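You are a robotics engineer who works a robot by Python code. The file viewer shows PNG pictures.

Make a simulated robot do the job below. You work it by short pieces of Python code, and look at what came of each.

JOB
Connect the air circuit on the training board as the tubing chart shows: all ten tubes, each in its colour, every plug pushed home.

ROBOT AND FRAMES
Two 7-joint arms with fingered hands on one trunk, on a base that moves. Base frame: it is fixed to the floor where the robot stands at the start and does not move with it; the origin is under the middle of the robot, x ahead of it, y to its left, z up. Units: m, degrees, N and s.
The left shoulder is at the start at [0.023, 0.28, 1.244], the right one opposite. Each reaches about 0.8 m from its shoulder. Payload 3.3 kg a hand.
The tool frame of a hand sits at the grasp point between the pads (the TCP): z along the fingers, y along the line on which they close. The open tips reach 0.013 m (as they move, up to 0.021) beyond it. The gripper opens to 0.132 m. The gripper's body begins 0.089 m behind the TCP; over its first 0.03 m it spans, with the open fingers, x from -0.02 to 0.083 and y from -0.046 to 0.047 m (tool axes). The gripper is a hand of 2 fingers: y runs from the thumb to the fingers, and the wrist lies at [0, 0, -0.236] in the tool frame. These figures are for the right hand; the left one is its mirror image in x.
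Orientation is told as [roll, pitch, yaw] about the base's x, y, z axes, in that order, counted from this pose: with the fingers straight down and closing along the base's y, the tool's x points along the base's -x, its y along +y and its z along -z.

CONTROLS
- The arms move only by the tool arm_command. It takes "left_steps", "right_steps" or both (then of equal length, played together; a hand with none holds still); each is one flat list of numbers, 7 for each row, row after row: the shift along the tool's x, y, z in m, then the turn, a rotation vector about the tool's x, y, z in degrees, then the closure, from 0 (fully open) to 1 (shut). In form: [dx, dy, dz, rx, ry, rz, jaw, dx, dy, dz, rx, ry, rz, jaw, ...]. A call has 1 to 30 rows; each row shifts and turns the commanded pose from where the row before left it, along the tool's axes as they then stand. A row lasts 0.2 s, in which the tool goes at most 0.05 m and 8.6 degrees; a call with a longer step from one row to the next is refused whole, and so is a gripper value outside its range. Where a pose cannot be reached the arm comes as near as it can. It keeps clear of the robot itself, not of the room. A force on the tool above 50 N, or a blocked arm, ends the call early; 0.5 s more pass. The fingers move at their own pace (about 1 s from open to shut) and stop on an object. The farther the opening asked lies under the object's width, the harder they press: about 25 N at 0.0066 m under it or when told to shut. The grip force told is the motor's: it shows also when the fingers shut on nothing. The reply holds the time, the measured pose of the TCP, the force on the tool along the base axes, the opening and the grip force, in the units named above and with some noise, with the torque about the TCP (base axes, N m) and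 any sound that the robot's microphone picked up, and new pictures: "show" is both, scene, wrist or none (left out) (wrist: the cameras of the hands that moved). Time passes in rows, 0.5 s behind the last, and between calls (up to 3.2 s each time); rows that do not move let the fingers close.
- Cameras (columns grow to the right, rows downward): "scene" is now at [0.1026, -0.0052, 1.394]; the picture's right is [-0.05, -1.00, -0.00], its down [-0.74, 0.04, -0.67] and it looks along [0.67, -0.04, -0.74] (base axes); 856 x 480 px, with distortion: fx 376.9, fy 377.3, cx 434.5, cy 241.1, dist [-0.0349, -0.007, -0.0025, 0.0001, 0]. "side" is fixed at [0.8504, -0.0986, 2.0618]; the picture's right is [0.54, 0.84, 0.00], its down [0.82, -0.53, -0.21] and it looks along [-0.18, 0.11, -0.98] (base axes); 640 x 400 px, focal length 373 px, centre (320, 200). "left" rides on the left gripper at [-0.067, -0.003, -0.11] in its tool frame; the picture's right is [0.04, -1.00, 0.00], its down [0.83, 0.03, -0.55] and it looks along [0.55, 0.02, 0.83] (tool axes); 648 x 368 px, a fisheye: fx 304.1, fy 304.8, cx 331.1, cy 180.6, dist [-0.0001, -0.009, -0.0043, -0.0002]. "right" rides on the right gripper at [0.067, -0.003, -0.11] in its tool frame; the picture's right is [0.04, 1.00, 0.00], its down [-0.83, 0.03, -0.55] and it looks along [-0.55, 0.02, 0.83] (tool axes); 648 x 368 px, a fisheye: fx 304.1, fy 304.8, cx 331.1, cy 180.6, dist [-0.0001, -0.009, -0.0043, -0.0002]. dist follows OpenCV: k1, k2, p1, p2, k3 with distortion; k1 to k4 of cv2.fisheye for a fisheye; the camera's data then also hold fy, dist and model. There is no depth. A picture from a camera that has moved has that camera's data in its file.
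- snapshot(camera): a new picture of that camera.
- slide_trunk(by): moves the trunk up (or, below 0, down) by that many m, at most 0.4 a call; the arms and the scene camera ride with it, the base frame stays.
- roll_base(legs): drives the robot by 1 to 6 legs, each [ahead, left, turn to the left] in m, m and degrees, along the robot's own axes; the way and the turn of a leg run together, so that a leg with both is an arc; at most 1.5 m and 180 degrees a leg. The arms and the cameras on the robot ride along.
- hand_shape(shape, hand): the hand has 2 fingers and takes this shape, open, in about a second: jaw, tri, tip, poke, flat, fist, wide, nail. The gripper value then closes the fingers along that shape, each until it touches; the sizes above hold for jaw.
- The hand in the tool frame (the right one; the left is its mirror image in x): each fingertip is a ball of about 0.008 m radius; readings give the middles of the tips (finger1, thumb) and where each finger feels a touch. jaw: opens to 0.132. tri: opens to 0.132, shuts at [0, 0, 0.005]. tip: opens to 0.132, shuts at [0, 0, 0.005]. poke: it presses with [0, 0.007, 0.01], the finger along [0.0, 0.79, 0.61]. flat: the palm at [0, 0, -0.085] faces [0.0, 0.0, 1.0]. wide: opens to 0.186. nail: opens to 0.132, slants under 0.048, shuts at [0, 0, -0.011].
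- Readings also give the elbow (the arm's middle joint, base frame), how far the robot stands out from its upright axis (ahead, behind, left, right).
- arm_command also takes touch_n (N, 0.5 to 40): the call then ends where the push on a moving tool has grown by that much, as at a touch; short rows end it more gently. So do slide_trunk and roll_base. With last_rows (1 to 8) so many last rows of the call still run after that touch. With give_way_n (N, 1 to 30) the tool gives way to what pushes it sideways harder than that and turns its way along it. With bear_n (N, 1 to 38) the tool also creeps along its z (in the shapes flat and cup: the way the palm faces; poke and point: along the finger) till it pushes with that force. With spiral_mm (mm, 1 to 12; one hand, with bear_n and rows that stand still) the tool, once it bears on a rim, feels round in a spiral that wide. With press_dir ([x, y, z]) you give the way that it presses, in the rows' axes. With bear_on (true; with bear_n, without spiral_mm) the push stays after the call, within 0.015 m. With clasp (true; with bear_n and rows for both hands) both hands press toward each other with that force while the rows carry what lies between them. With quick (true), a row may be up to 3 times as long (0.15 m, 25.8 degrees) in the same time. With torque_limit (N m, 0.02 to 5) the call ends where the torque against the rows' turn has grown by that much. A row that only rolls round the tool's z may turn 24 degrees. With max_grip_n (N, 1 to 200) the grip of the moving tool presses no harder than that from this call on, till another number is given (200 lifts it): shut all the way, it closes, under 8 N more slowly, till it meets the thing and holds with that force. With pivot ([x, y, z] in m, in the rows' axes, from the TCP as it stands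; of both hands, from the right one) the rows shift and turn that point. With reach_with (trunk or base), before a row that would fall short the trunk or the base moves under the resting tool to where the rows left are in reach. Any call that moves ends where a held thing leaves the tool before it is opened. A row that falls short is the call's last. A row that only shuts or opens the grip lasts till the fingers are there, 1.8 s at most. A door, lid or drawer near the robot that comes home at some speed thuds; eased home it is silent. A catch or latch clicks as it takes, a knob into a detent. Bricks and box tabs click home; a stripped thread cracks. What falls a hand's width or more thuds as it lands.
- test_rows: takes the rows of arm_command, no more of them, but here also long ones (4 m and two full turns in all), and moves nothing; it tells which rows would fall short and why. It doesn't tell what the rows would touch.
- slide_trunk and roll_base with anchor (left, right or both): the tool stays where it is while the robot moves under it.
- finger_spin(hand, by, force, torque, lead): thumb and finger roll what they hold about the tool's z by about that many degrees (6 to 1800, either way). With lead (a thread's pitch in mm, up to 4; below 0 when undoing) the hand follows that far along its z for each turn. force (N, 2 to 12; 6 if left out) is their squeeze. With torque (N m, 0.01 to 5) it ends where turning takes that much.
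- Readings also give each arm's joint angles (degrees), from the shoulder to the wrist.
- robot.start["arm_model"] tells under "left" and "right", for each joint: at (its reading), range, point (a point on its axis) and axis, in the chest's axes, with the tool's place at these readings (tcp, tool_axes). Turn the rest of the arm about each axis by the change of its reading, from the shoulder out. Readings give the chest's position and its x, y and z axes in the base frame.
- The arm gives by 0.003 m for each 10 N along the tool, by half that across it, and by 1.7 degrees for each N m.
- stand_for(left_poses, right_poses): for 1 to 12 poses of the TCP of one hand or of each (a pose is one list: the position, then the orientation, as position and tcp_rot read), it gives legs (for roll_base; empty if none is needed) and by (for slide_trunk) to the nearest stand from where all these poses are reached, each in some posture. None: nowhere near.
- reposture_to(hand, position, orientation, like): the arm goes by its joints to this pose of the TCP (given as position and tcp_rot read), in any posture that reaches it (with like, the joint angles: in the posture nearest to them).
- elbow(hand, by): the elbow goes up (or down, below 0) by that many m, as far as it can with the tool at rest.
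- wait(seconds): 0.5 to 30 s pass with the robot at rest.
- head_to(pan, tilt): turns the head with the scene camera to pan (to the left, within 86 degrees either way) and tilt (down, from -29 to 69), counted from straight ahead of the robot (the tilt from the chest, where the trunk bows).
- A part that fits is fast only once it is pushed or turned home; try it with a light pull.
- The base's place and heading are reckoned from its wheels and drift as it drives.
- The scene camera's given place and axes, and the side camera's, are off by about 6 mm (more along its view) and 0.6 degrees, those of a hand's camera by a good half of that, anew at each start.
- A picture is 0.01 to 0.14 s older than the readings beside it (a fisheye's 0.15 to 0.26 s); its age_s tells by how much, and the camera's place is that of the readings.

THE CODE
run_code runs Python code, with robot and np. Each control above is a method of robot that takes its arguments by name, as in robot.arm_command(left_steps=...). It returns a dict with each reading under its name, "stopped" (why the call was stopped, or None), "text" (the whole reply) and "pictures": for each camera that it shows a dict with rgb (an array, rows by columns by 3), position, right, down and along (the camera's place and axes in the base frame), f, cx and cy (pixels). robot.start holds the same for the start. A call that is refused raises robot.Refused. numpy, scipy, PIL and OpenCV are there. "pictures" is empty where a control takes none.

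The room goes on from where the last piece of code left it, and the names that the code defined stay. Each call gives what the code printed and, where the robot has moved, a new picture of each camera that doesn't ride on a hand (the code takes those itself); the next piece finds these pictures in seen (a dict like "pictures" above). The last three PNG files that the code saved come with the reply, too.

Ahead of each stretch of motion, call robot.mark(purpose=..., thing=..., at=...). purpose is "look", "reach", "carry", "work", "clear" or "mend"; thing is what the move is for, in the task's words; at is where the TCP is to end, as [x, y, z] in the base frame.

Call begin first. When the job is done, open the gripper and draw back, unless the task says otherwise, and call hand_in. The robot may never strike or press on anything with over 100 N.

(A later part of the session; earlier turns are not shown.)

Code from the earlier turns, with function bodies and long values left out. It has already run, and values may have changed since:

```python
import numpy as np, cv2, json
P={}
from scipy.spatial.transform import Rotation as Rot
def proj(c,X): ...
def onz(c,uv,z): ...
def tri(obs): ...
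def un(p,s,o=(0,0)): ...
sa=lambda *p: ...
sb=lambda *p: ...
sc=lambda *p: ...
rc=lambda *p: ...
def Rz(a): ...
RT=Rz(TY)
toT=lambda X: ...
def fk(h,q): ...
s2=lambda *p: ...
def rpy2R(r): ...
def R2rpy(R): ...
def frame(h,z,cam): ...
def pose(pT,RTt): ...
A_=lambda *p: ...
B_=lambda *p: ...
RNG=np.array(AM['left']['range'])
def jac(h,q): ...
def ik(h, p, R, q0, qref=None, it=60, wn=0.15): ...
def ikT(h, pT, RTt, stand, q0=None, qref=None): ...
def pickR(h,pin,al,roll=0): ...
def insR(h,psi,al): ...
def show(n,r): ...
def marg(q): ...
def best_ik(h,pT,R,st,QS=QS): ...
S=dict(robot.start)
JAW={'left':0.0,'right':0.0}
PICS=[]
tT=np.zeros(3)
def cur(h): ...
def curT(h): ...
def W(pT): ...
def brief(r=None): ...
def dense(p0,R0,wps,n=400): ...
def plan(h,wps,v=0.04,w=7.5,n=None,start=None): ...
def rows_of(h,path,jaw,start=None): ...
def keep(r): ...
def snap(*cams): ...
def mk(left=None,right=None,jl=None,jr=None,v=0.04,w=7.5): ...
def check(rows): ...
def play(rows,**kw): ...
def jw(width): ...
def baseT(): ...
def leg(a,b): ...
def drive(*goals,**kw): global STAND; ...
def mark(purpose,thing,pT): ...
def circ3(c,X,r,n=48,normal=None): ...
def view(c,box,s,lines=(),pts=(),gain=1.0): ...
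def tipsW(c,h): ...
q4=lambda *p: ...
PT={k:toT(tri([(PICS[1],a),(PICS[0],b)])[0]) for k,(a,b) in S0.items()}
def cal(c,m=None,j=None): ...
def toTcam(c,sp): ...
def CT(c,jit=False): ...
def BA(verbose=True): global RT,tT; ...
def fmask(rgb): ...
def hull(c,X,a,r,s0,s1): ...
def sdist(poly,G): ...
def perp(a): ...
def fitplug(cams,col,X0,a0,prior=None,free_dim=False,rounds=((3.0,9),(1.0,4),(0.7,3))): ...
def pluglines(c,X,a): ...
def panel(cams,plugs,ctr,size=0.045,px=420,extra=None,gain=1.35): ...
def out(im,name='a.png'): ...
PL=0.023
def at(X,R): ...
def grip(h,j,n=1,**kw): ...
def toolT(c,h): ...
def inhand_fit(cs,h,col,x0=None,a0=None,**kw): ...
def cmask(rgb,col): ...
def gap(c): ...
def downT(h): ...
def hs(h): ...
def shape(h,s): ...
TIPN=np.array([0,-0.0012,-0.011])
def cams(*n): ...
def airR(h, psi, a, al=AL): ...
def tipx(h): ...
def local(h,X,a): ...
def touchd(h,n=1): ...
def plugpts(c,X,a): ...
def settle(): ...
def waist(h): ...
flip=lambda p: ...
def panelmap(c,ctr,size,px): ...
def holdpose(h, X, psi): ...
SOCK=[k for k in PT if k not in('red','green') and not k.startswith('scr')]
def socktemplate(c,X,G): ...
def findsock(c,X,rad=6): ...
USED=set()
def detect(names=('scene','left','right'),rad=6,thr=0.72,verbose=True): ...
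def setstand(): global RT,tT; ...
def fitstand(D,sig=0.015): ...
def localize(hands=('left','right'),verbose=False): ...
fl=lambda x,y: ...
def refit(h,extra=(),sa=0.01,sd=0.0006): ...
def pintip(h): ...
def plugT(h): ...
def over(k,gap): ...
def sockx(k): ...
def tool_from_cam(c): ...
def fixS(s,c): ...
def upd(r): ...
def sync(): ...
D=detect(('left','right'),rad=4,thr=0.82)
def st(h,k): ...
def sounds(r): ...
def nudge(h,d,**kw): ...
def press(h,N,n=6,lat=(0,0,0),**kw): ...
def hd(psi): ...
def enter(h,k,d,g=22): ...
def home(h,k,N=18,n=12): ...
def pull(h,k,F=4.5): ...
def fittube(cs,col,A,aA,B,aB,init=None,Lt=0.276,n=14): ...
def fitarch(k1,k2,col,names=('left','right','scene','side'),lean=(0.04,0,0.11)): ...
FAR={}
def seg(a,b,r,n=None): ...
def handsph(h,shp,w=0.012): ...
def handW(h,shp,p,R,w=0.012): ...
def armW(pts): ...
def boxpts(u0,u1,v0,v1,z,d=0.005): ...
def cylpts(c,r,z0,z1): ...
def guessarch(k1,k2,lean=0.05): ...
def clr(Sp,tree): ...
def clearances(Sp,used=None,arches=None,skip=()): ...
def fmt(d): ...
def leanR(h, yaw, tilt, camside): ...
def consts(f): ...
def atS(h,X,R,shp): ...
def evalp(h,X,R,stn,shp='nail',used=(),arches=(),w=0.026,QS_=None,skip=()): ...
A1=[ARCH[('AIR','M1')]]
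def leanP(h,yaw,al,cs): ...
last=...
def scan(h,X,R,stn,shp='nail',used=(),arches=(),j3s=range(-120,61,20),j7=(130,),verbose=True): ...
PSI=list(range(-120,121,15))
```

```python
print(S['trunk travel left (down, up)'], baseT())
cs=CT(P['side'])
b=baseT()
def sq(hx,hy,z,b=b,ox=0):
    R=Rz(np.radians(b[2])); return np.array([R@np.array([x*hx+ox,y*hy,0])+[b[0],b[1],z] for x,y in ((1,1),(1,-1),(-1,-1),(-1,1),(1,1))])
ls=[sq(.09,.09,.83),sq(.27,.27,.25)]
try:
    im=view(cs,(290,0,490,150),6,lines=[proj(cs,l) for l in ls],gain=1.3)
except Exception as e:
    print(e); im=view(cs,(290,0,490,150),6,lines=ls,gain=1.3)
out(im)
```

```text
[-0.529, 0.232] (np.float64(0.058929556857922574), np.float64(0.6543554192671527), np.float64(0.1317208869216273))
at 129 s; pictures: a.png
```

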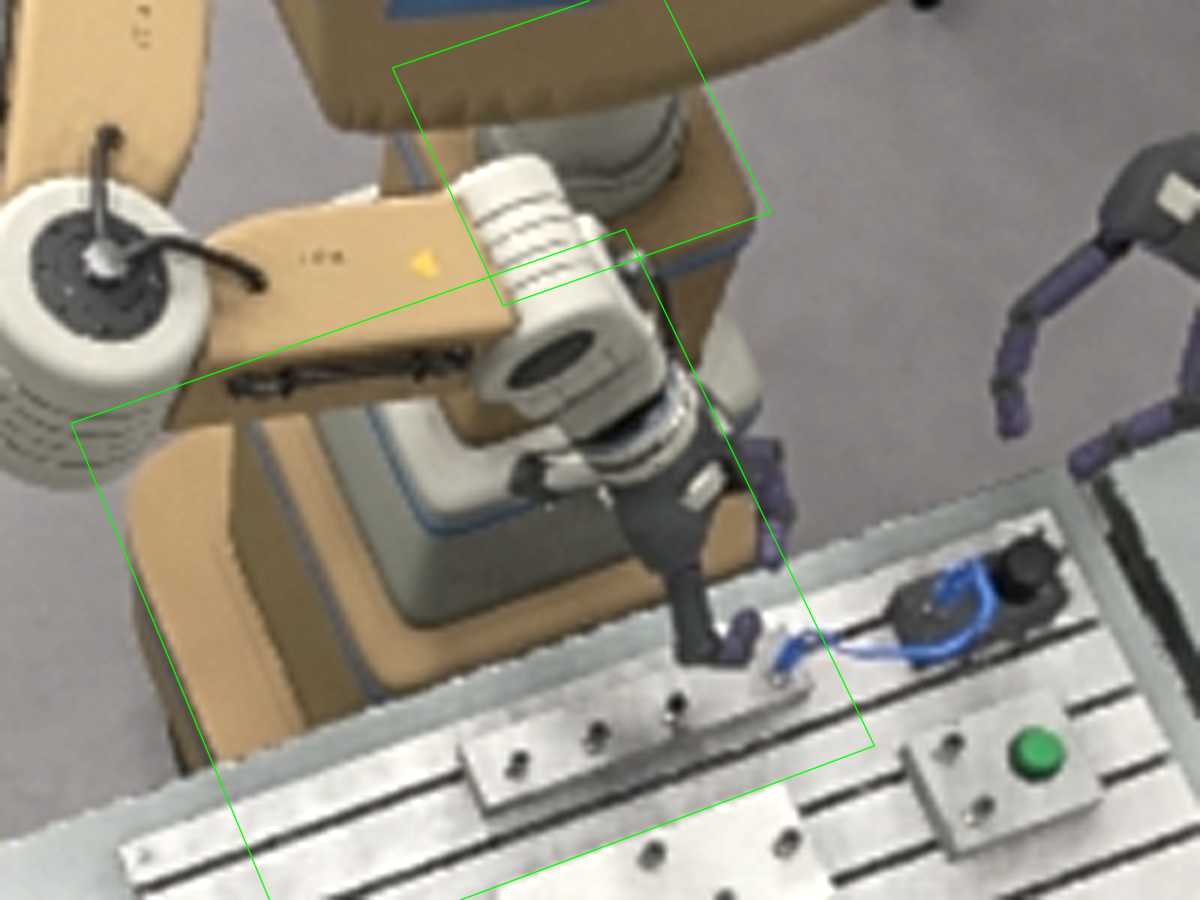

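```python
QR=[[40,50,-30,60,-55,0,130],[80,30,-80,90,-40,0,0],[80,30,-80,90,-40,0,-60]]
def rep(nm,h,X,R,stn,shp,used=('AIR','M1'),arches=None,Q=None,skip=(),w=0.024):
    r,ch,ca=evalp(h,X,R,stn,shp,used=used,arches=A1 if arches is None else arches,w=w,QS_=Q,skip=skip)
    print('%-8s'%nm,'err %.3f'%r[1],np.round(r[0]).astype(int),'elb',r[3][3].round(2),'| H',fmt(ch),'| A',fmt(ca))
    return r
zz=np.array([0,0,1.])
for stn in [(0.22,0.50,35,1.244),(0.22,0.50,42,1.28),(0.22,0.47,35,1.244)]:
    print(stn)
    rep('R3l','right',FAR['R3l'][0]+.002*zz,leanP('right',58,55,1),stn,'nail',Q=QR[:1])
    rep('R2l','right',FAR['R2l'][0]+.002*zz,leanP('right',62,64,1),stn,'nail',Q=QR[:1])
    rep('B4l','right',FAR['B4l'][0]+.002*zz,leanP('right',80,55,1),stn,'nail',Q=QR[:1])
    rep('hoR','right',[0.60,0.38,1.19],insR('right',75,8),stn,'nail',Q=QR[1:])
    rep('hoL','left',[0.62,0.46,0.975],insR('left',-45,38),stn,'jaw')
    rep('CL','left',PT['CL']+zz*PL/2,insR('left',-45,38),stn,'jaw',skip=('CL',))
    rep('FLo','right',PT['FLo']+zz*PL/2,insR('right',90,55),stn,'nail',Q=QR[1:],skip=('FLo',))
    rep('MArl','right',PT['MArl']+zz*PL/2,insR('right',60,64),stn,'nail',Q=QR[1:],skip=('MArl',))
    rep('FLi','left',PT['FLi']+zz*PL/2,insR('left',-30,38),stn,'jaw',skip=('FLi',))
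```

```text
(0.22, 0.5, 35, 1.244)
R3l      err 0.000 [ 41  38  -4  49 -65 -31 118] elb [0.64 0.24 1.09] | H wall 16 chart 154 board 120 plugs 140 tubes 392 | A wall 68 chart 28 board 117 plugs 132 tubes 315
R2l      err 0.000 [ 52  50 -35  44 -69 -13 127] elb [0.66 0.21 1.14] | H wall 21 chart 110 board 112 plugs 137 tubes 413 | A wall 57 chart 3 board 158 plugs 178 tubes 338
B4l      err 0.000 [ 38  46 -33  81 -65 -16 140] elb [0.63 0.21 1.09] | H wall 132 chart 206 board 7 plugs 65 tubes 258 | A wall 143 chart 91 board 91 plugs 79 tubes 273
hoR      err 0.000 [ 166   56 -115  135  -84   51   36] elb [0.58 0.13 1.42] | H wall 320 chart 270 board 288 plugs 275 tubes 279 | A wall 332 chart 322 board 317 plugs 309 tubes 349
hoL      err 0.024 [ 90 -23 -97  72 -47  -7  13] elb [0.37 0.78 1.24] | H wall 340 chart 291 board 80 plugs 68 tubes 33 | A wall 412 chart 445 board 206 plugs 172 tubes 76
CL       err 0.000 [  85  -14 -102   35  -44   23  -21] elb [0.36 0.82 1.21] | H wall 261 chart 491 board 20 plugs 59 tubes 116 | A wall 329 chart 592 board 175 plugs 187 tubes 135
FLo      err 0.000 [ 39  52 -65 114 -26 -18 -29] elb [0.63 0.19 1.1 ] | H wall 284 chart 292 board 6 plugs 25 tubes 94 | A wall 269 chart 94 board 82 plugs 80 tubes 139
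MArl     err 0.000 [-13  54 -64 140  45 -29 -80] elb [0.5  0.08 1.06] | H wall 371 chart 264 board -7 plugs 17 tubes 87 | A wall 412 chart 190 board 79 plugs 69 tubes 198
FLi      err 0.000 [ 68 -14 -84  72 -52 -32   0] elb [0.34 0.81 1.14] | H wall 335 chart 354 board 16 plugs 27 tubes -3 | A wall 419 chart 465 board 151 plugs 115 tubes 12
(0.22, 0.5, 42, 1.28)
R3l      err 0.000 [ 25  42   7  55 -63 -27 118] elb [0.64 0.24 1.1 ] | H wall 16 chart 154 board 120 plugs 140 tubes 392 | A wall 68 chart 30 board 128 plugs 142 tubes 318
R2l      err 0.000 [ 31  57 -17  52 -66 -13 127] elb [0.66 0.2  1.15] | H wall 21 chart 110 board 112 plugs 137 tubes 413 | A wall 57 chart 3 board 158 plugs 178 tubes 341
B4l      err 0.000 [ 18  48 -16  85 -62 -18 135] elb [0.63 0.21 1.1 ] | H wall 132 chart 206 board 7 plugs 65 tubes 258 | A wall 142 chart 96 board 91 plugs 79 tubes 273
hoR      err 0.014 [ 170   63 -120  144  -84   50   44] elb [0.62 0.15 1.43] | H wall 320 chart 270 board 288 plugs 275 tubes 279 | A wall 289 chart 303 board 345 plugs 335 tubes 349
hoL      err 0.053 [ 62 -23 -74  66 -60 -28 -22] elb [0.31 0.77 1.16] | H wall 340 chart 291 board 80 plugs 68 tubes 33 | A wall 431 chart 474 board 197 plugs 158 tubes 63
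CL       err 0.027 [  86  -23 -143   35   -2   37   17] elb [0.33 0.8  1.24] | H wall 261 chart 491 board 20 plugs 59 tubes 116 | A wall 354 chart 602 board 166 plugs 172 tubes 125
FLo      err 0.000 [ 29  58 -65 115 -13 -18 -35] elb [0.65 0.19 1.13] | H wall 284 chart 292 board 6 plugs 25 tubes 94 | A wall 261 chart 97 board 82 plugs 80 tubes 139
MArl     err 0.000 [-22  53 -64 134  53 -18 -80] elb [0.52 0.1  1.1 ] | H wall 371 chart 264 board -7 plugs 17 tubes 87 | A wall 388 chart 189 board 79 plugs 69 tubes 198
FLi      err 0.000 [ 58 -22 -78  58 -47 -33 -22] elb [0.3  0.77 1.14] | H wall 335 chart 354 board 16 plugs 27 tubes -3 | A wall 419 chart 465 board 151 plugs 115 tubes 12
(0.22, 0.47, 35, 1.244)
R3l      err 0.000 [ 42  32   2  47 -63 -39 113] elb [0.64 0.23 1.08] | H wall 16 chart 154 board 120 plugs 140 tubes 392 | A wall 68 chart 26 board 110 plugs 126 tubes 321
R2l      err 0.000 [ 52  45 -28  43 -70 -20 126] elb [0.66 0.2  1.13] | H wall 21 chart 110 board 112 plugs 137 tubes 413 | A wall 57 chart -3 board 158 plugs 178 tubes 356
B4l      err 0.000 [ 40  40 -32  77 -66 -20 139] elb [0.64 0.2  1.08] | H wall 132 chart 206 board 7 plugs 65 tubes 258 | A wall 140 chart 85 board 91 plugs 79 tubes 273
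hoR      err 0.000 [ 157   52 -107  133  -83   48   40] elb [0.59 0.13 1.43] | H wall 320 chart 270 board 288 plugs 275 tubes 279 | A wall 317 chart 316 board 316 plugs 312 tubes 372
hoL      err 0.000 [ 85 -21 -89  71 -53 -12   6] elb [0.37 0.76 1.22] | H wall 340 chart 291 board 80 plugs 68 tubes 33 | A wall 408 chart 431 board 215 plugs 183 tubes 90
CL       err 0.000 [  86  -13 -107   32  -41   28  -21] elb [0.36 0.8  1.21] | H wall 261 chart 491 board 20 plugs 59 tubes 116 | A wall 329 chart 592 board 175 plugs 187 tubes 135
FLo      err 0.000 [ 42  46 -65 110 -28 -20 -29] elb [0.63 0.19 1.09] | H wall 284 chart 292 board 6 plugs 25 tubes 94 | A wall 267 chart 86 board 82 plugs 80 tubes 139
MArl     err 0.000 [-10  47 -62 139  43 -34 -83] elb [0.49 0.08 1.03] | H wall 371 chart 264 board -7 plugs 17 tubes 87 | A wall 421 chart 185 board 77 plugs 69 tubes 198
FLi      err 0.000 [ 70  -9 -85  75 -52 -29   1] elb [0.34 0.8  1.15] | H wall 335 chart 354 board 16 plugs 27 tubes -3 | A wall 419 chart 465 board 151 plugs 115 tubes 12
at 129 s; pictures: none, as the robot has not moved
```

```python
def yawR(h,camdir,tiltdir,tilt):
    """hand z tilted by tilt toward tiltdir (deg); camera toward camdir when upright"""
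    R0=frame(h,np.array([0,0,-1.]),hd(camdir))
    ax=np.cross([0,0,-1.],hd(tiltdir))
    return Rot.from_rotvec(ax*np.radians(tilt)).as_matrix()@R0
print(np.allclose(yawR('right',64,64,35),leanP('right',64,55,1)),np.allclose(yawR('right',270,90,55),insR('right',90,55)))
def simpath(h,start,wps,stn,q0,shp,used=None,arches=None,skip=(),n=14,w=0.024,verbose=True):
    D=dense(start[0],start[1],wps)
    ps,Rs_=D[0],D[1]
    q=np.array(q0,float); o=[]
    for i in np.linspace(0,len(ps)-1,n).astype(int):
        Rm=Rs_[int(i)].as_matrix() if hasattr(Rs_,'as_matrix') else Rs_[i]
        r=ikT(h,ps[i],Rm,stn,q0=q,qref=0.7*q+0.3*RNG.mean(1)); q=r[0]
        ch=clearances(handW(h,shp,ps[i],Rm,w),used,arches,skip); ca=clearances(armW(r[3]),used,arches,skip)
        if verbose: print(ps[i].round(3),'e%.3f'%r[1],np.round(q).astype(int),'| H',fmt(ch),'| A',fmt(ca))
    return q
Pst=(0.22,0.50,38,1.30); Nst=(0.20,0.49,5,1.30)
Rk=yawR('right',64,64,35); Xk=atS('right',FAR['R3l'][0]+.002*zz,Rk,'nail')
q=best_ik('right',Xk,Rk,Pst,QR[:1])[0]
q=simpath('right',(Xk,Rk),[(Xk+[-0.005,-0.01,0.10],Rk),(Xk+[-0.03,-0.04,0.22],yawR('right',75,64,40)),(np.array([0.80,0.42,1.19]),yawR('right',120,64,25))],Pst,q,'nail')
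print(D.__class__ if 'D' in globals() else '')
```

```text
True True
[0.926 0.445 0.85 ] e0.000 [ 42  39  -9  31 -59 -19 102] | H wall 11 chart 153 board 119 plugs 145 tubes 394 | A wall 56 chart 30 board 146 plugs 153 tubes 323
[0.925 0.443 0.887] e0.000 [ 39  40   0  42 -67 -27 109] | H wall 12 chart 143 board 131 plugs 152 tubes 384 | A wall 57 chart 20 board 171 plugs 177 tubes 333
[0.923 0.439 0.925] e0.000 [ 39  43   1  50 -74 -29 118] | H wall 15 chart 132 board 145 plugs 156 tubes 377 | A wall 59 chart 20 board 179 plugs 197 tubes 344
[0.92  0.433 0.963] e0.000 [ 40  49  -4  59 -78 -24 129] | H wall 18 chart 120 board 161 plugs 165 tubes 374 | A wall 63 chart 40 board 198 plugs 219 tubes 356
[0.914 0.422 1.002] e0.000 [ 40  57 -11  69 -78 -14 137] | H wall 24 chart 108 board 179 plugs 177 tubes 374 | A wall 72 chart 68 board 228 plugs 251 tubes 369
[0.906 0.411 1.04 ] e0.000 [ 40  65 -16  78 -76  -6 142] | H wall 32 chart 104 board 200 plugs 193 tubes 377 | A wall 83 chart 82 board 263 plugs 285 tubes 375
[0.896 0.405 1.07 ] e0.000 [ 42  71 -19  84 -75   0 144] | H wall 41 chart 111 board 217 plugs 208 tubes 379 | A wall 93 chart 97 board 291 plugs 312 tubes 375
[0.886 0.405 1.094] e0.000 [ 48  75 -24  88 -75   2 144] | H wall 49 chart 120 board 229 plugs 220 tubes 378 | A wall 101 chart 117 board 310 plugs 330 tubes 375
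[0.875 0.406 1.117] e0.000 [ 58  76 -32  90 -79   4 142] | H wall 59 chart 133 board 242 plugs 233 tubes 378 | A wall 108 chart 143 board 325 plugs 339 tubes 375
[0.862 0.406 1.138] e0.000 [ 72  76 -42  91 -84   6 139] | H wall 71 chart 147 board 255 plugs 244 tubes 379 | A wall 116 chart 171 board 339 plugs 346 tubes 375
[0.849 0.408 1.156] e0.000 [ 97  77 -69  94 -84  10 138] | H wall 84 chart 163 board 267 plugs 255 tubes 380 | A wall 125 chart 198 board 356 plugs 354 tubes 375
[0.834 0.411 1.172] e0.000 [119  75 -92  97 -84  13 137] | H wall 100 chart 181 board 278 plugs 265 tubes 379 | A wall 136 chart 221 board 363 plugs 358 tubes 375
[0.818 0.415 1.183] e0.000 [ 133   72 -106  100  -84   16  135] | H wall 118 chart 200 board 285 plugs 271 tubes 374 | A wall 150 chart 241 board 366 plugs 358 tubes 375
[0.8  0.42 1.19] e0.000 [ 139   69 -112  104  -84   18  134] | H wall 138 chart 217 board 289 plugs 274 tubes 365 | A wall 167 chart 256 board 367 plugs 358 tubes 375
<class 'list'>
at 129 s; pictures: none, as the robot has not moved
```

```python
pl_,Rl_=curT('left'); pr_,Rr_=curT('right')
rows=mk(left=[(pl_+[-0.015,0.04,0.05],Rl_),(np.array([0.40,0.86,1.11]),insR('left',-50,38))],
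        right=[(pr_+[-0.012,-0.045,0.055],Rr_),(np.array([0.46,0.43,1.09]),yawR('right',185,40,36)),(np.array([0.49,0.33,1.11]),yawR('right',140,30,35))],jl=jw(0.03),jr=jw(0.024),v=0.04,w=8.2)
print(len(rows['right'])); check(rows)
```

```text
15
15 rows: every row is in reach
left fingertips at the last pose, as now bent (base frame): [[0.551, 0.733, 1.105], [0.586, 0.753, 1.106]]
right fingertips at the last pose, as now bent (base frame): [[0.553, 0.217, 1.129], [0.528, 0.194, 1.107]]
at 129 s; pictures: scene, side
```

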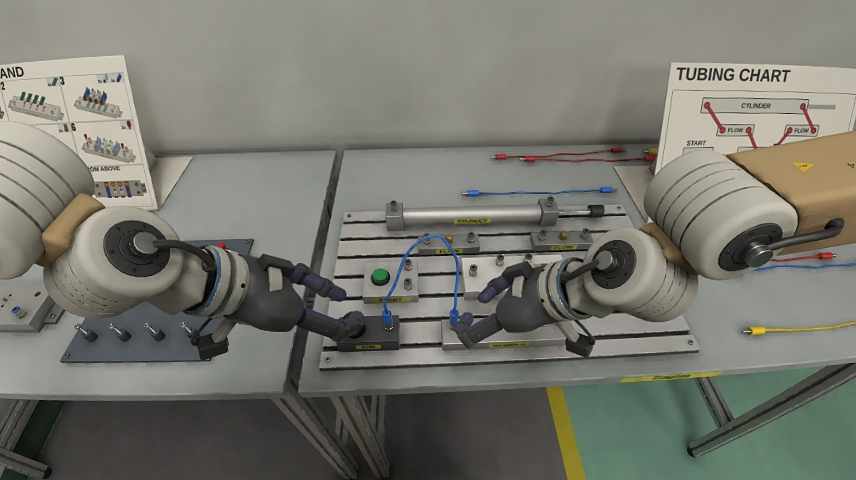

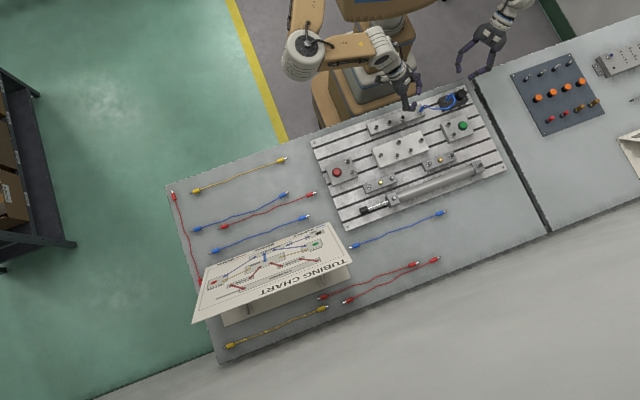

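```python
COL='red'
mark('clear','blue tube AIR-manifold',(0.49,0.33,1.11))
play(rows)
mark('reach','red tube by the wall',(0.92,0.44,0.86))
drive((0.22,0.48,36))
snap('scene','side','left','right')
localize()
brief()
print(baseT())
```

```text
base [ 0.22   0.475 35.132] None
scene inliers 8 of 9 shift [-1.  -3.4] -0.85
with hands [0.1 0.1] 0.11
t 135.2 stopped: None
left T [0.3734 0.8467 1.109 ] z [ 0.6  -0.15 -0.79] F [0.2, -0.4, -1.3] w 0.0291 g 0.1 q [120  68 -90 144 -63   8  36]
right T [0.7572 0.4696 1.1087] z [ 0.23  0.52 -0.82] F [0.4, 0.5, -0.2] w 0.0237 g 0.1 q [ 123   70 -100  122  -69    6   97]
(np.float64(0.22068282798652858), np.float64(0.473755240891401), np.float64(35.87196207646593))
at 135 s; pictures: scene, side
```

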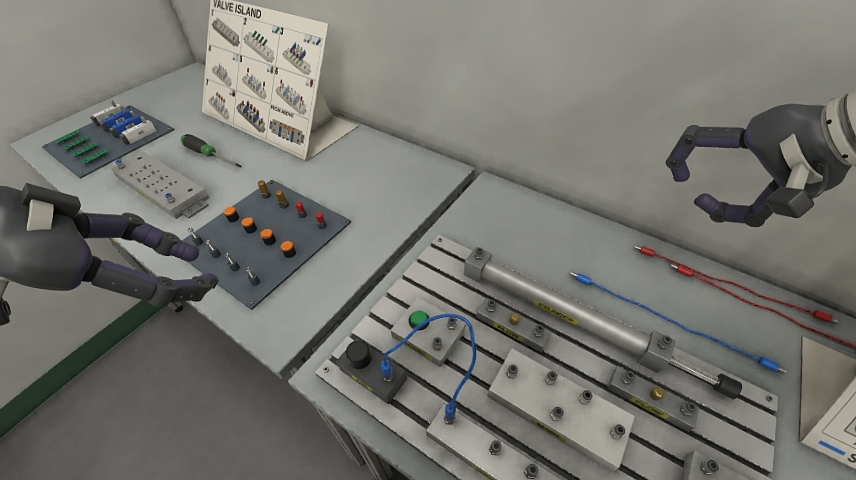

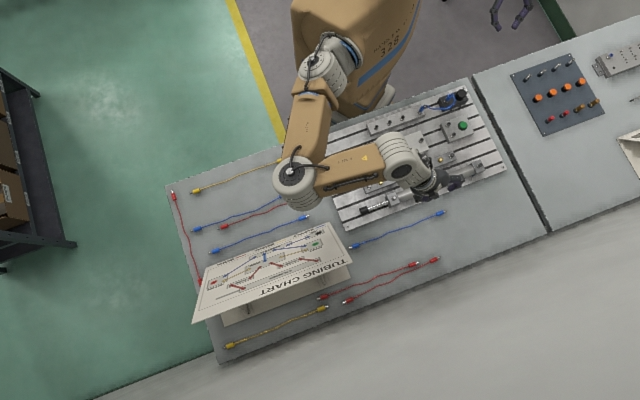

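```python
def stn(): 
    b=baseT(); return (b[0],b[1],b[2],S['chest position'][2]-0.002)
X,a,*rest=fitplug(cams('scene','side'),'red',*FAR['R3l'])
print(X,a,rest)
Rk=yawR('right',64,64,35); Xk=atS('right',FAR['R3l'][0]+.002*zz,Rk,'nail')
pre=Xk-0.04*Rk[:,2]
wps=[(np.array([0.84,0.44,1.03]),yawR('right',105,64,35)),(pre-0.035*Rk[:,2],yawR('right',68,64,35)),(pre,Rk)]
q=simpath('right',curT('right'),wps,stn(),S['right_joint angles'],'nail',n=8)
rows=mk(right=wps,v=0.035,w=8.2); print(len(rows['right'])); check(rows)
```

```text
[0.9231 0.4421 0.8577] [-0.1121  0.9923  0.0518] []
[0.757 0.47  1.109] e0.000 [110  68 -84 120 -75   4  96] | H wall 198 chart 220 board 198 plugs 186 tubes 277 | A wall 221 chart 176 board 310 plugs 309 tubes 367
[0.771 0.466 1.103] e0.000 [102  68 -75 117 -78   3 107] | H wall 186 chart 213 board 192 plugs 181 tubes 281 | A wall 208 chart 163 board 306 plugs 306 tubes 367
[0.789 0.46  1.088] e0.000 [ 94  69 -69 113 -78   1 117] | H wall 169 chart 200 board 179 plugs 169 tubes 287 | A wall 191 chart 153 board 301 plugs 303 tubes 366
[0.81  0.452 1.066] e0.000 [ 85  69 -64 108 -76  -1 126] | H wall 138 chart 176 board 164 plugs 154 tubes 298 | A wall 172 chart 143 board 295 plugs 287 tubes 366
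[0.832 0.443 1.039] e0.000 [ 76  69 -58 102 -74  -3 135] | H wall 107 chart 152 board 150 plugs 140 tubes 318 | A wall 150 chart 132 board 275 plugs 267 tubes 366
[0.858 0.43  1.005] e0.000 [ 65  67 -50  93 -72  -5 142] | H wall 76 chart 123 board 136 plugs 129 tubes 332 | A wall 124 chart 95 board 247 plugs 245 tubes 366
[0.89  0.411 0.95 ] e0.000 [ 53  63 -40  79 -68  -6 143] | H wall 45 chart 97 board 123 plugs 123 tubes 362 | A wall 92 chart 42 board 207 plugs 215 tubes 366
[0.916 0.425 0.883] e0.000 [ 48  50 -30  58 -66 -12 135] | H wall 22 chart 124 board 120 plugs 138 tubes 385 | A wall 66 chart 12 board 163 plugs 174 tubes 356
16
16 rows: every row is in reach
right fingertips at the last pose, as now bent (base frame): [[0.994, 0.19, 0.891], [0.962, 0.216, 0.891]]
at 135 s; pictures: scene, side
```

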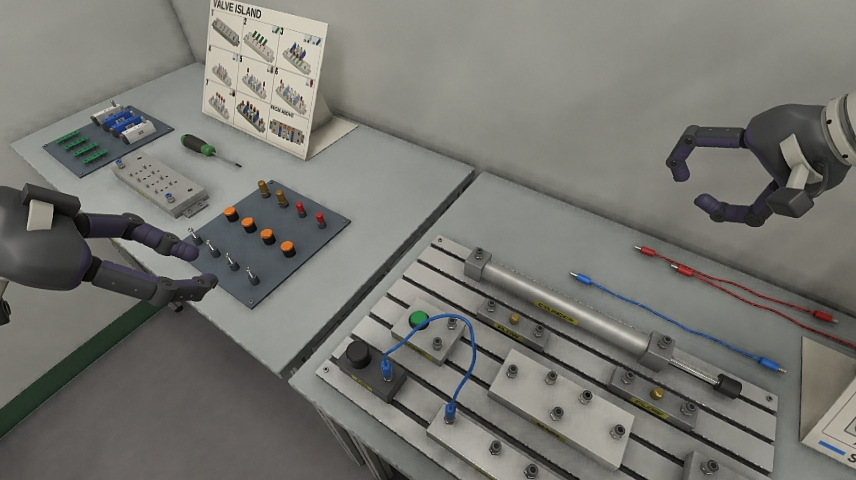

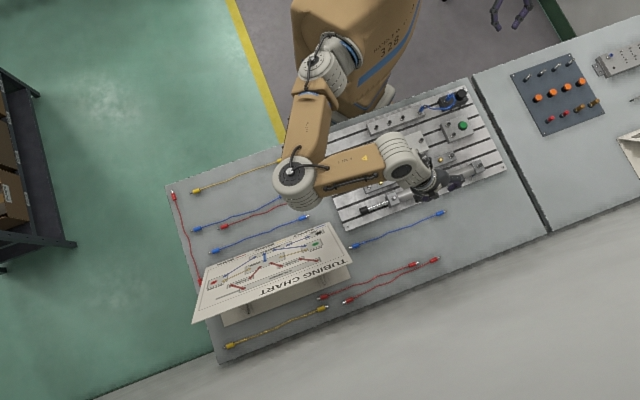

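```python
pre=Xk+[-0.010,0.002,0.035]
wps=[(np.array([0.84,0.46,1.03]),yawR('right',105,64,35)),(pre+[-0.015,0.003,0.035],yawR('right',68,64,35)),(pre,Rk)]
q=simpath('right',curT('right'),wps,stn(),S['right_joint angles'],'nail',n=6)
rows=mk(right=wps,v=0.035,w=8.2); check(rows)
play(rows); settle(); snap('right','scene','side'); brief()
def armnow(h):
    r=ikT(h,*curT(h),stn(),q0=S[h+'_joint angles'],qref=S[h+'_joint angles'])
    print(h,np.round(r[0]).astype(int),'A',fmt(clearances(armW(r[3]))),'| H',fmt(clearances(handW(h,S[h+'_shape'],*curT(h),S[h+'_grip_width']))))
armnow('right')
X,a=fitplug(cams('right','scene'),'red',*FAR['R3l'])[:2]; print(X,a)
out(panel(cams('right','scene'),[(X,a)],X,size=0.06,px=600))
```

```text
[0.757 0.47  1.109] e0.000 [110  68 -84 120 -75   4  96] | H wall 198 chart 220 board 198 plugs 186 tubes 277 | A wall 221 chart 176 board 310 plugs 309 tubes 367
[0.779 0.468 1.098] e0.000 [100  68 -75 115 -77   2 112] | H wall 180 chart 212 board 188 plugs 177 tubes 282 | A wall 200 chart 160 board 305 plugs 306 tubes 367
[0.807 0.464 1.07 ] e0.000 [ 89  68 -68 108 -75  -1 125] | H wall 142 chart 190 board 167 plugs 158 tubes 290 | A wall 175 chart 144 board 297 plugs 290 tubes 366
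[0.837 0.46  1.033] e0.000 [ 77  66 -60  99 -73  -5 139] | H wall 100 chart 164 board 147 plugs 140 tubes 309 | A wall 145 chart 127 board 270 plugs 259 tubes 366
[0.872 0.455 0.978] e0.000 [ 62  61 -48  86 -70  -9 149] | H wall 62 chart 141 board 127 plugs 130 tubes 324 | A wall 110 chart 92 board 226 plugs 219 tubes 366
[0.916 0.447 0.885] e0.000 [ 51  48 -34  57 -65 -13 137] | H wall 21 chart 144 board 121 plugs 144 tubes 375 | A wall 66 chart 35 board 164 plugs 168 tubes 353
17 rows: every row is in reach
right fingertips at the last pose, as now bent (base frame): [[0.999, 0.213, 0.893], [0.967, 0.238, 0.893]]
t 139.6 stopped: None
left T [0.3739 0.8467 1.109 ] z [ 0.6  -0.15 -0.79] F [-0.3, -0.4, -0.3] w 0.0291 g 0.0 q [120  68 -90 144 -63   8  36]
right T [0.9165 0.4458 0.8847] z [ 0.25  0.51 -0.82] F [0.6, -0.1, 0.2] w 0.0237 g 0.1 q [  80   58 -100   70  -35   10  168]
right [ 73  56 -87  66 -42   8 162] A wall 66 chart 54 board 165 plugs 168 tubes 366 | H wall 21 chart 144 board 121 plugs 144 tubes 376
[0.9203 0.443  0.8622] [-0.0544  0.9966 -0.062 ]
at 140 s; pictures: scene, side, a.png
```

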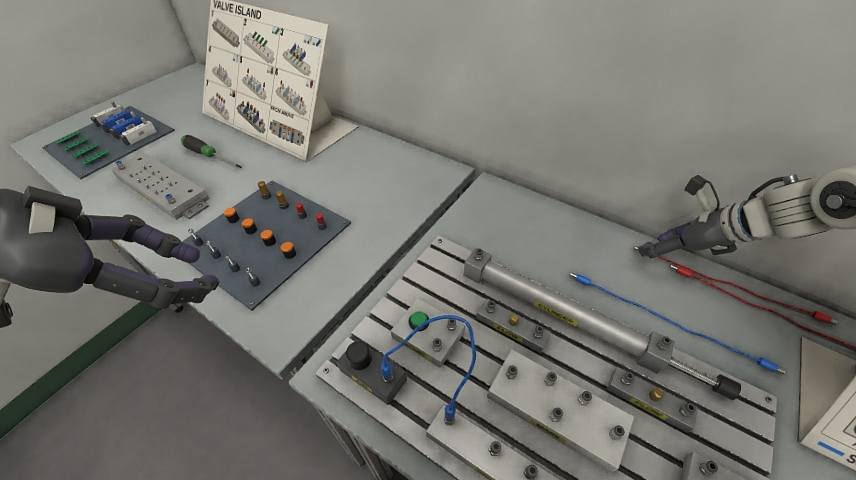

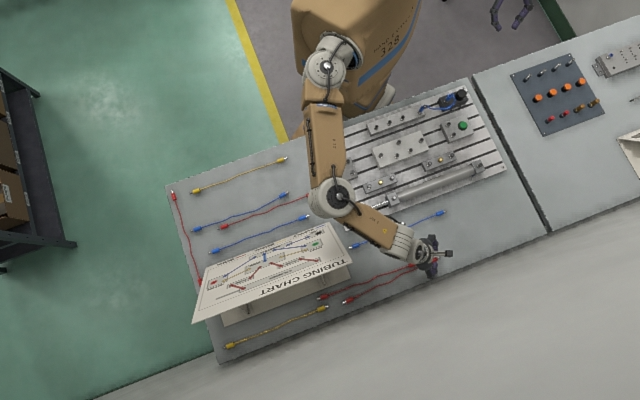

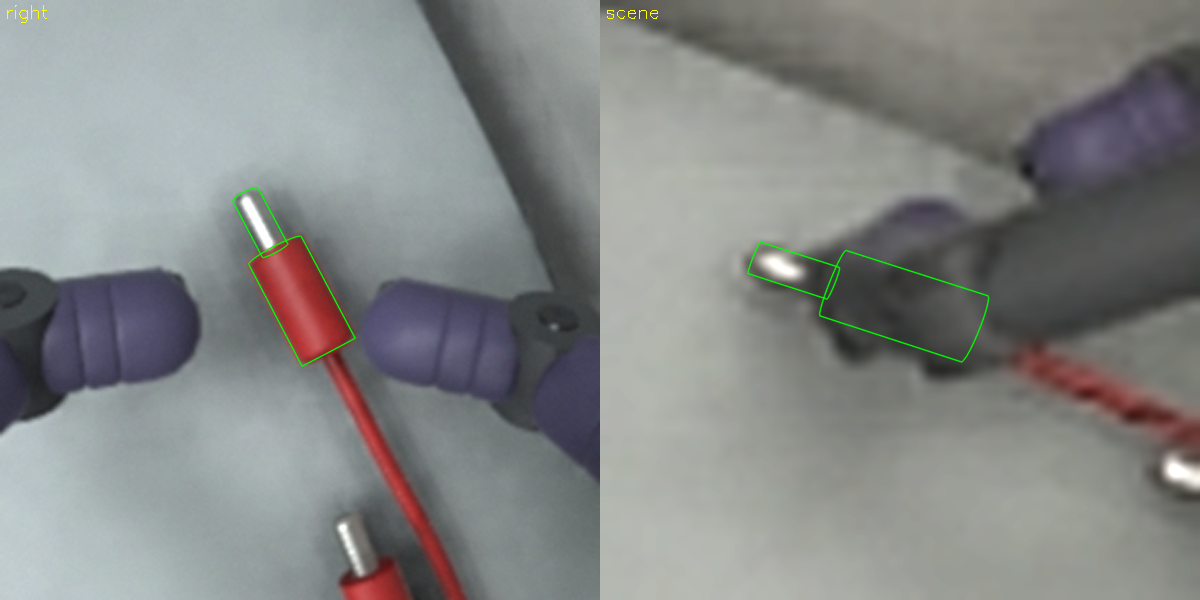

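```python
ZL=0.857
def lying(cs,X0,a0,z=ZL):
    return fitplug(cs,COL,X0,a0,prior=lambda X,a:np.array([(X[2]-z)/0.00005,a[2]/0.002]))[:2]
X,a=lying(cams('right'),X,a); print(X,a)
c=CT(P['right'])
im=view(c,(170,20,520,300),3,lines=[proj(c,np.array([[0.976,v_,0.851] for v_ in np.linspace(0.35,0.6,12)])),proj(c,np.array([[0.985,v_,0.851] for v_ in np.linspace(0.35,0.6,12)]))],gain=1.4)
out(im)
```

```text
[0.9206 0.4433 0.857 ] [-0.0611  0.9981  0.    ]
at 140 s; pictures: a.png
```

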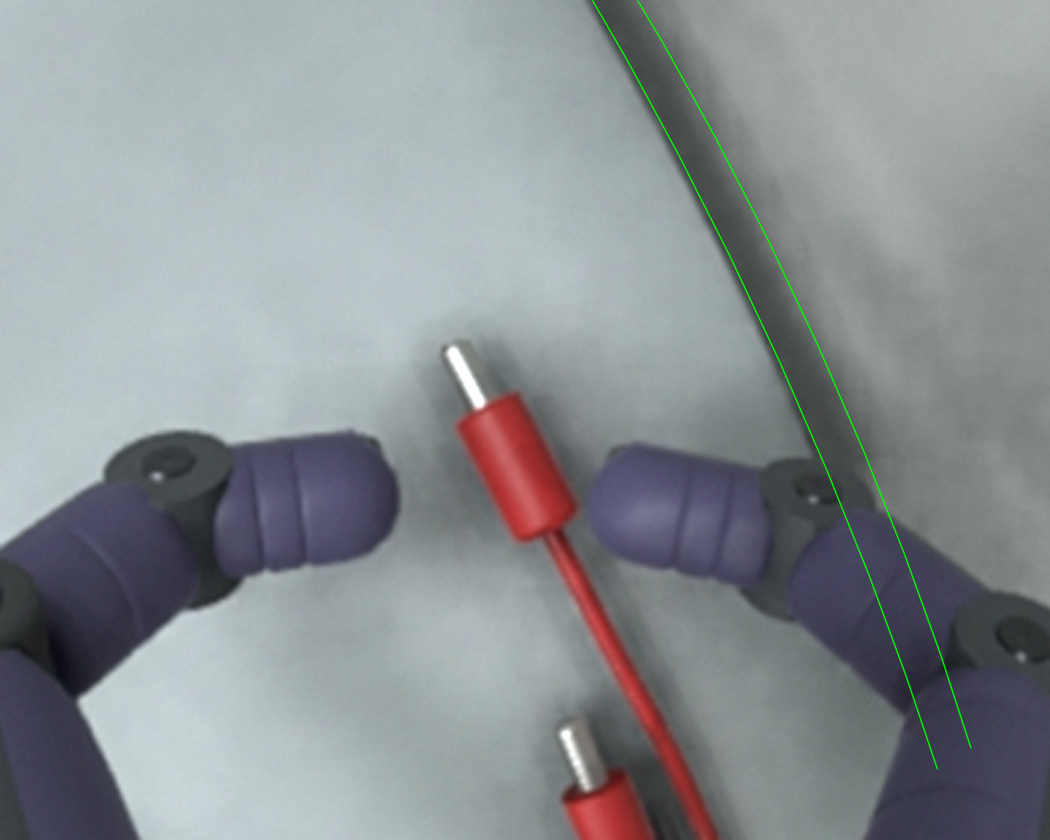

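```python
Rk=yawR('right',68,68,35)
Xk=atS('right',[X[0],X[1],0.8565],Rk,'nail')
print(fmt(clearances(handW('right','nail',Xk+0.003*zz,Rk,0.024))))
mark('reach','red plug by the wall',Xk)
rows=mk(right=[(Xk+0.016*zz,Rk),(Xk+0.008*zz,Rk)],v=0.01,w=4); play(rows)
rows=mk(right=[(Xk,Rk)],v=0.002); play(rows,touch_n=3)
settle(); snap('right','scene'); hs('right')
X2,a2=lying(cams('right'),X,a); print(X2,a2,'tips',tipx('right'))
out(panel(cams('right','scene'),[(X2,a2)],X2,size=0.06,px=600))
```

```text
wall 10 chart 155 board 117 plugs 146 tubes 392
STOP stopped in row 6 (right hand): the force on the tool changed by as much as was asked; the commanded pose now lies on the row's line, as far along as the tool got
right t 143.2 w 0.0238 g 0.0 tips [[0.0002, 0.0198, -0.0112], [-0.0001, -0.0207, -0.0107]] touch [[-0.0046, 0.0152, -0.003], [-0.0042, -0.0141, -0.0022]] F [0.92, -0.12, 1.9] T [0.9255 0.4484 0.8496]
[0.9202 0.4458 0.857 ] [-0.0681  0.9977  0.    ] tips <function tipx.<locals>.<lambda> at 0x7fa1fad6fc40>
at 143 s; pictures: scene, side, a.png
```

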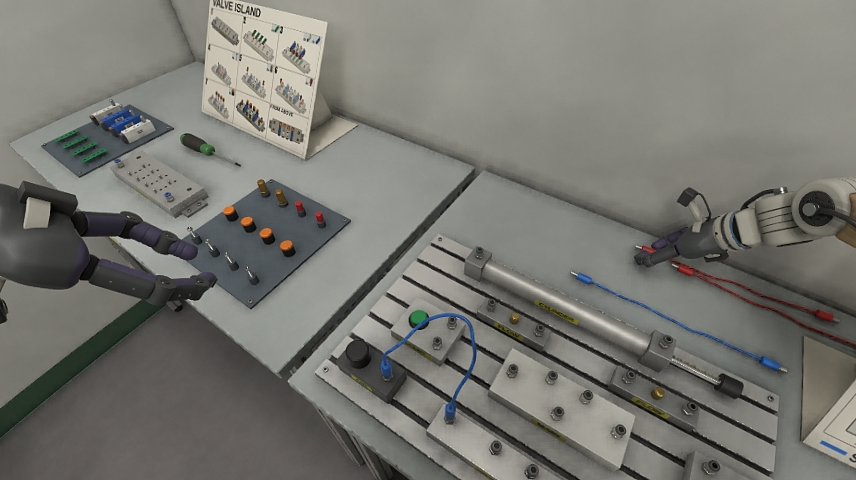

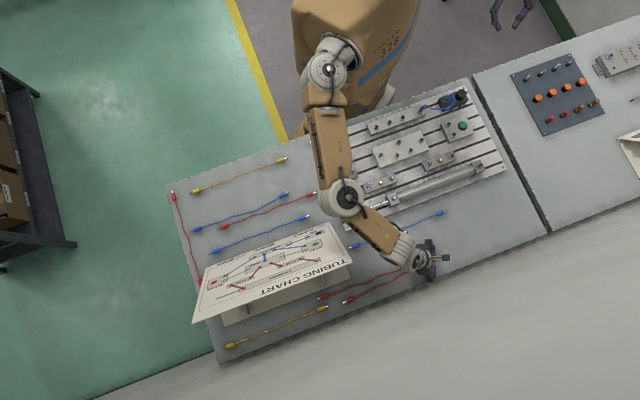

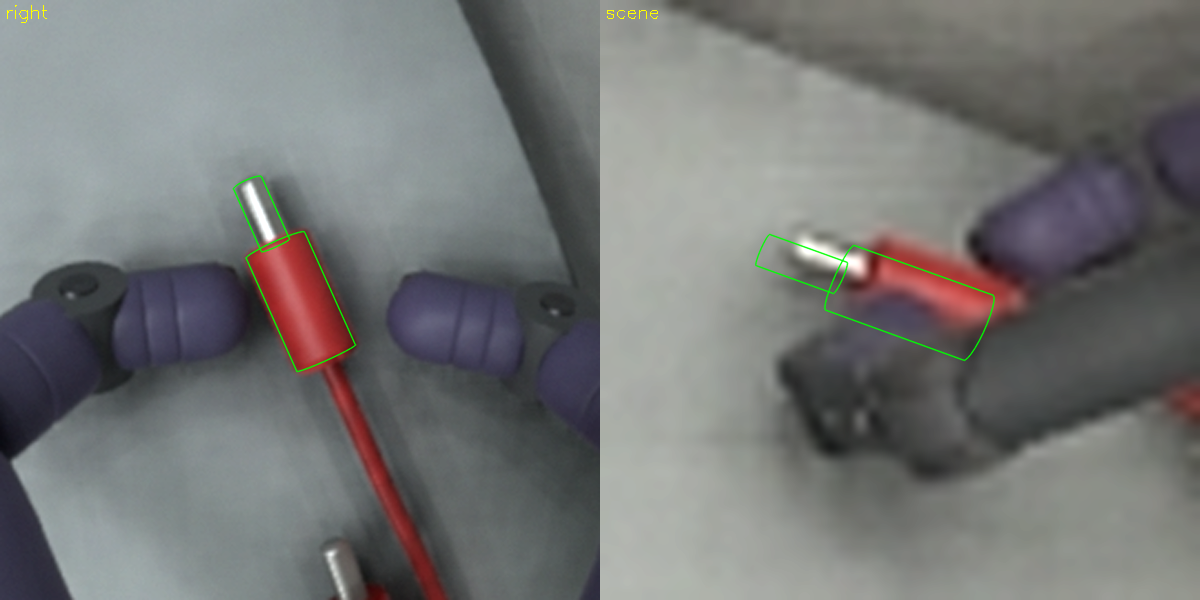

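```python
press('right',3,n=2,max_grip_n=6); JAW['right']=1.0
snap('right'); hs('right'); print(S.get('stopped'))
def inhand(h,names=None,X0=None,a0=None):
    cs=cams(*(names or (h,)))
    X,a=fitplug(cs,COL,X0,a0)[:2]
    local(h,X,a); return X,a
p_,R_=curT('right')
X3,a3=inhand('right',X0=p_+R_@TIPN,a0=hd(72))
out(panel(cams('right'),[(X3,a3)],X3,size=0.05,px=600))
```

```text
right t 144.1 w 0.0117 g 5.8 tips [[-0.0002, 0.0123, -0.0112], [0.0, -0.0143, -0.0113]] touch [[-0.0018, 0.0061, -0.0092], [-0.0019, -0.0087, -0.0057]] F [-0.07, -0.1, 2.35] T [0.9267 0.4462 0.8501]
None
right plug vs tips mm: out -1.2 along 4.8 side -1.2 | alpha 82.5 side -12.3
at 144 s; pictures: scene, side, a.png
```

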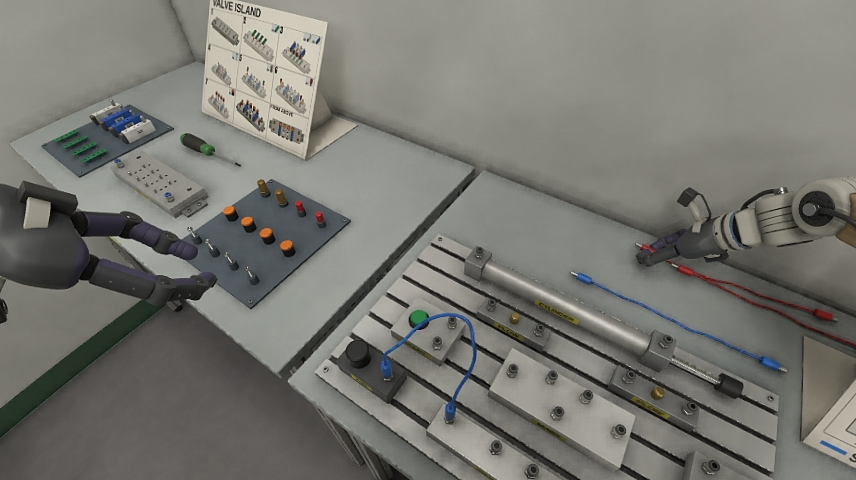

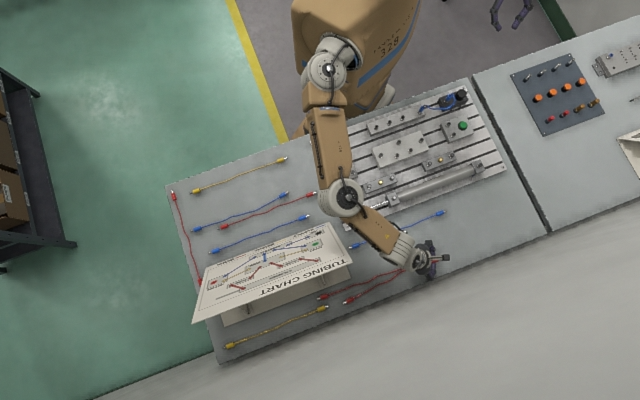

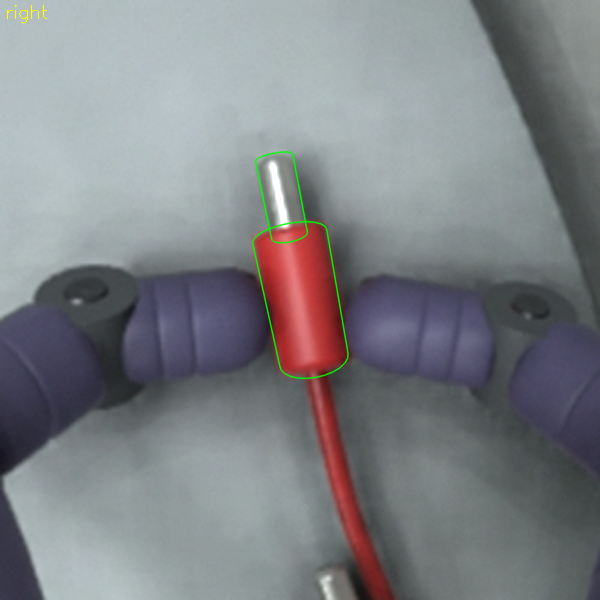

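```python
mark('carry','red tube',Xk+[-0.004,0,0.018])
p_,R_=curT('right')
play(mk(right=[(p_+[-0.004,0,0.015],R_)],v=0.005))
hs('right')
grip('right',1.0,n=2,max_grip_n=14)
snap('right'); hs('right')
p_,R_=curT('right')
X3,a3=inhand('right',X0=p_+R_@TIPN,a0=hd(72))
out(panel(cams('right'),[(X3,a3)],X3,size=0.05,px=600))
```

```text
right t 145.5 w 0.0091 g 2.7 tips [[0.0, 0.0128, -0.0109], [0.0, -0.014, -0.0122]] touch [[-0.0006, 0.0055, -0.0105], [0.0001, -0.0066, -0.0091]] F [0.9, -0.2, -0.6] T [0.9207 0.447  0.8634]
right t 146.3 w 0.0081 g 6.4 tips [[0.0008, 0.011, -0.0106], [0.0, -0.014, -0.0122]] touch [[-0.0013, 0.0053, -0.0102], [0.0001, -0.0086, -0.0092]] F [0.03, 0.31, 0.06] T [0.9207 0.4471 0.8633]
right plug vs tips mm: out 0.6 along 3.9 side -0.9 | alpha 74.5 side -5.7
at 146 s; pictures: scene, side, a.png
```

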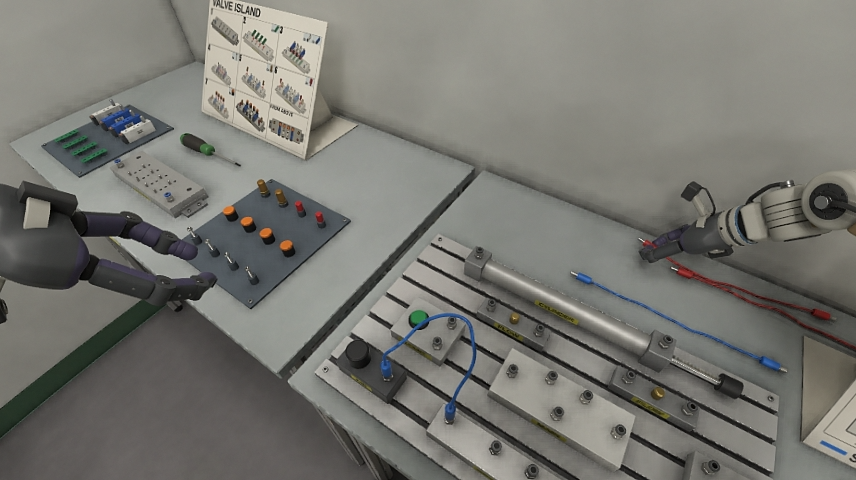

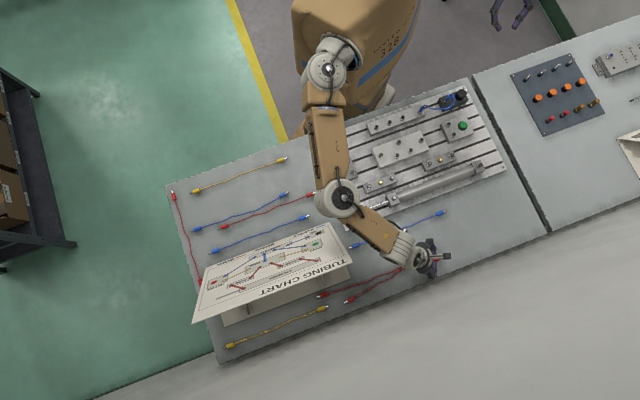

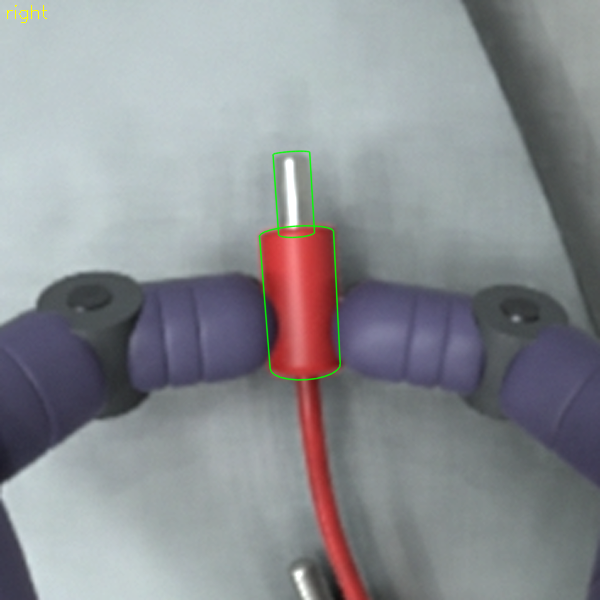

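```python
grip('right',1.0,n=2,max_grip_n=14)
snap('right','scene','side'); hs('right')
p_,R_=curT('right')
X3,a3=inhand('right',X0=p_+R_@TIPN,a0=hd(72))
X4,a4=inhand('right',('right','scene'),X0=X3,a0=hd(72))
out(panel(cams('right','scene','side'),[(X3,a3)],X3,size=0.05,px=500))
```

```text
right t 146.8 w 0.0083 g 5.9 tips [[0.0008, 0.011, -0.0106], [0.0, -0.014, -0.0122]] touch [[-0.0005, 0.0051, -0.0102], [0.0002, -0.0068, -0.0083]] F [-0.24, 0.0, 0.04] T [0.9207 0.4471 0.8633]
right plug vs tips mm: out 0.8 along 3.9 side -0.9 | alpha 74.9 side -5.7
right plug vs tips mm: out -2.3 along 4.5 side -1.0 | alpha 63.0 side -6.2
at 147 s; pictures: scene, side, a.png
```

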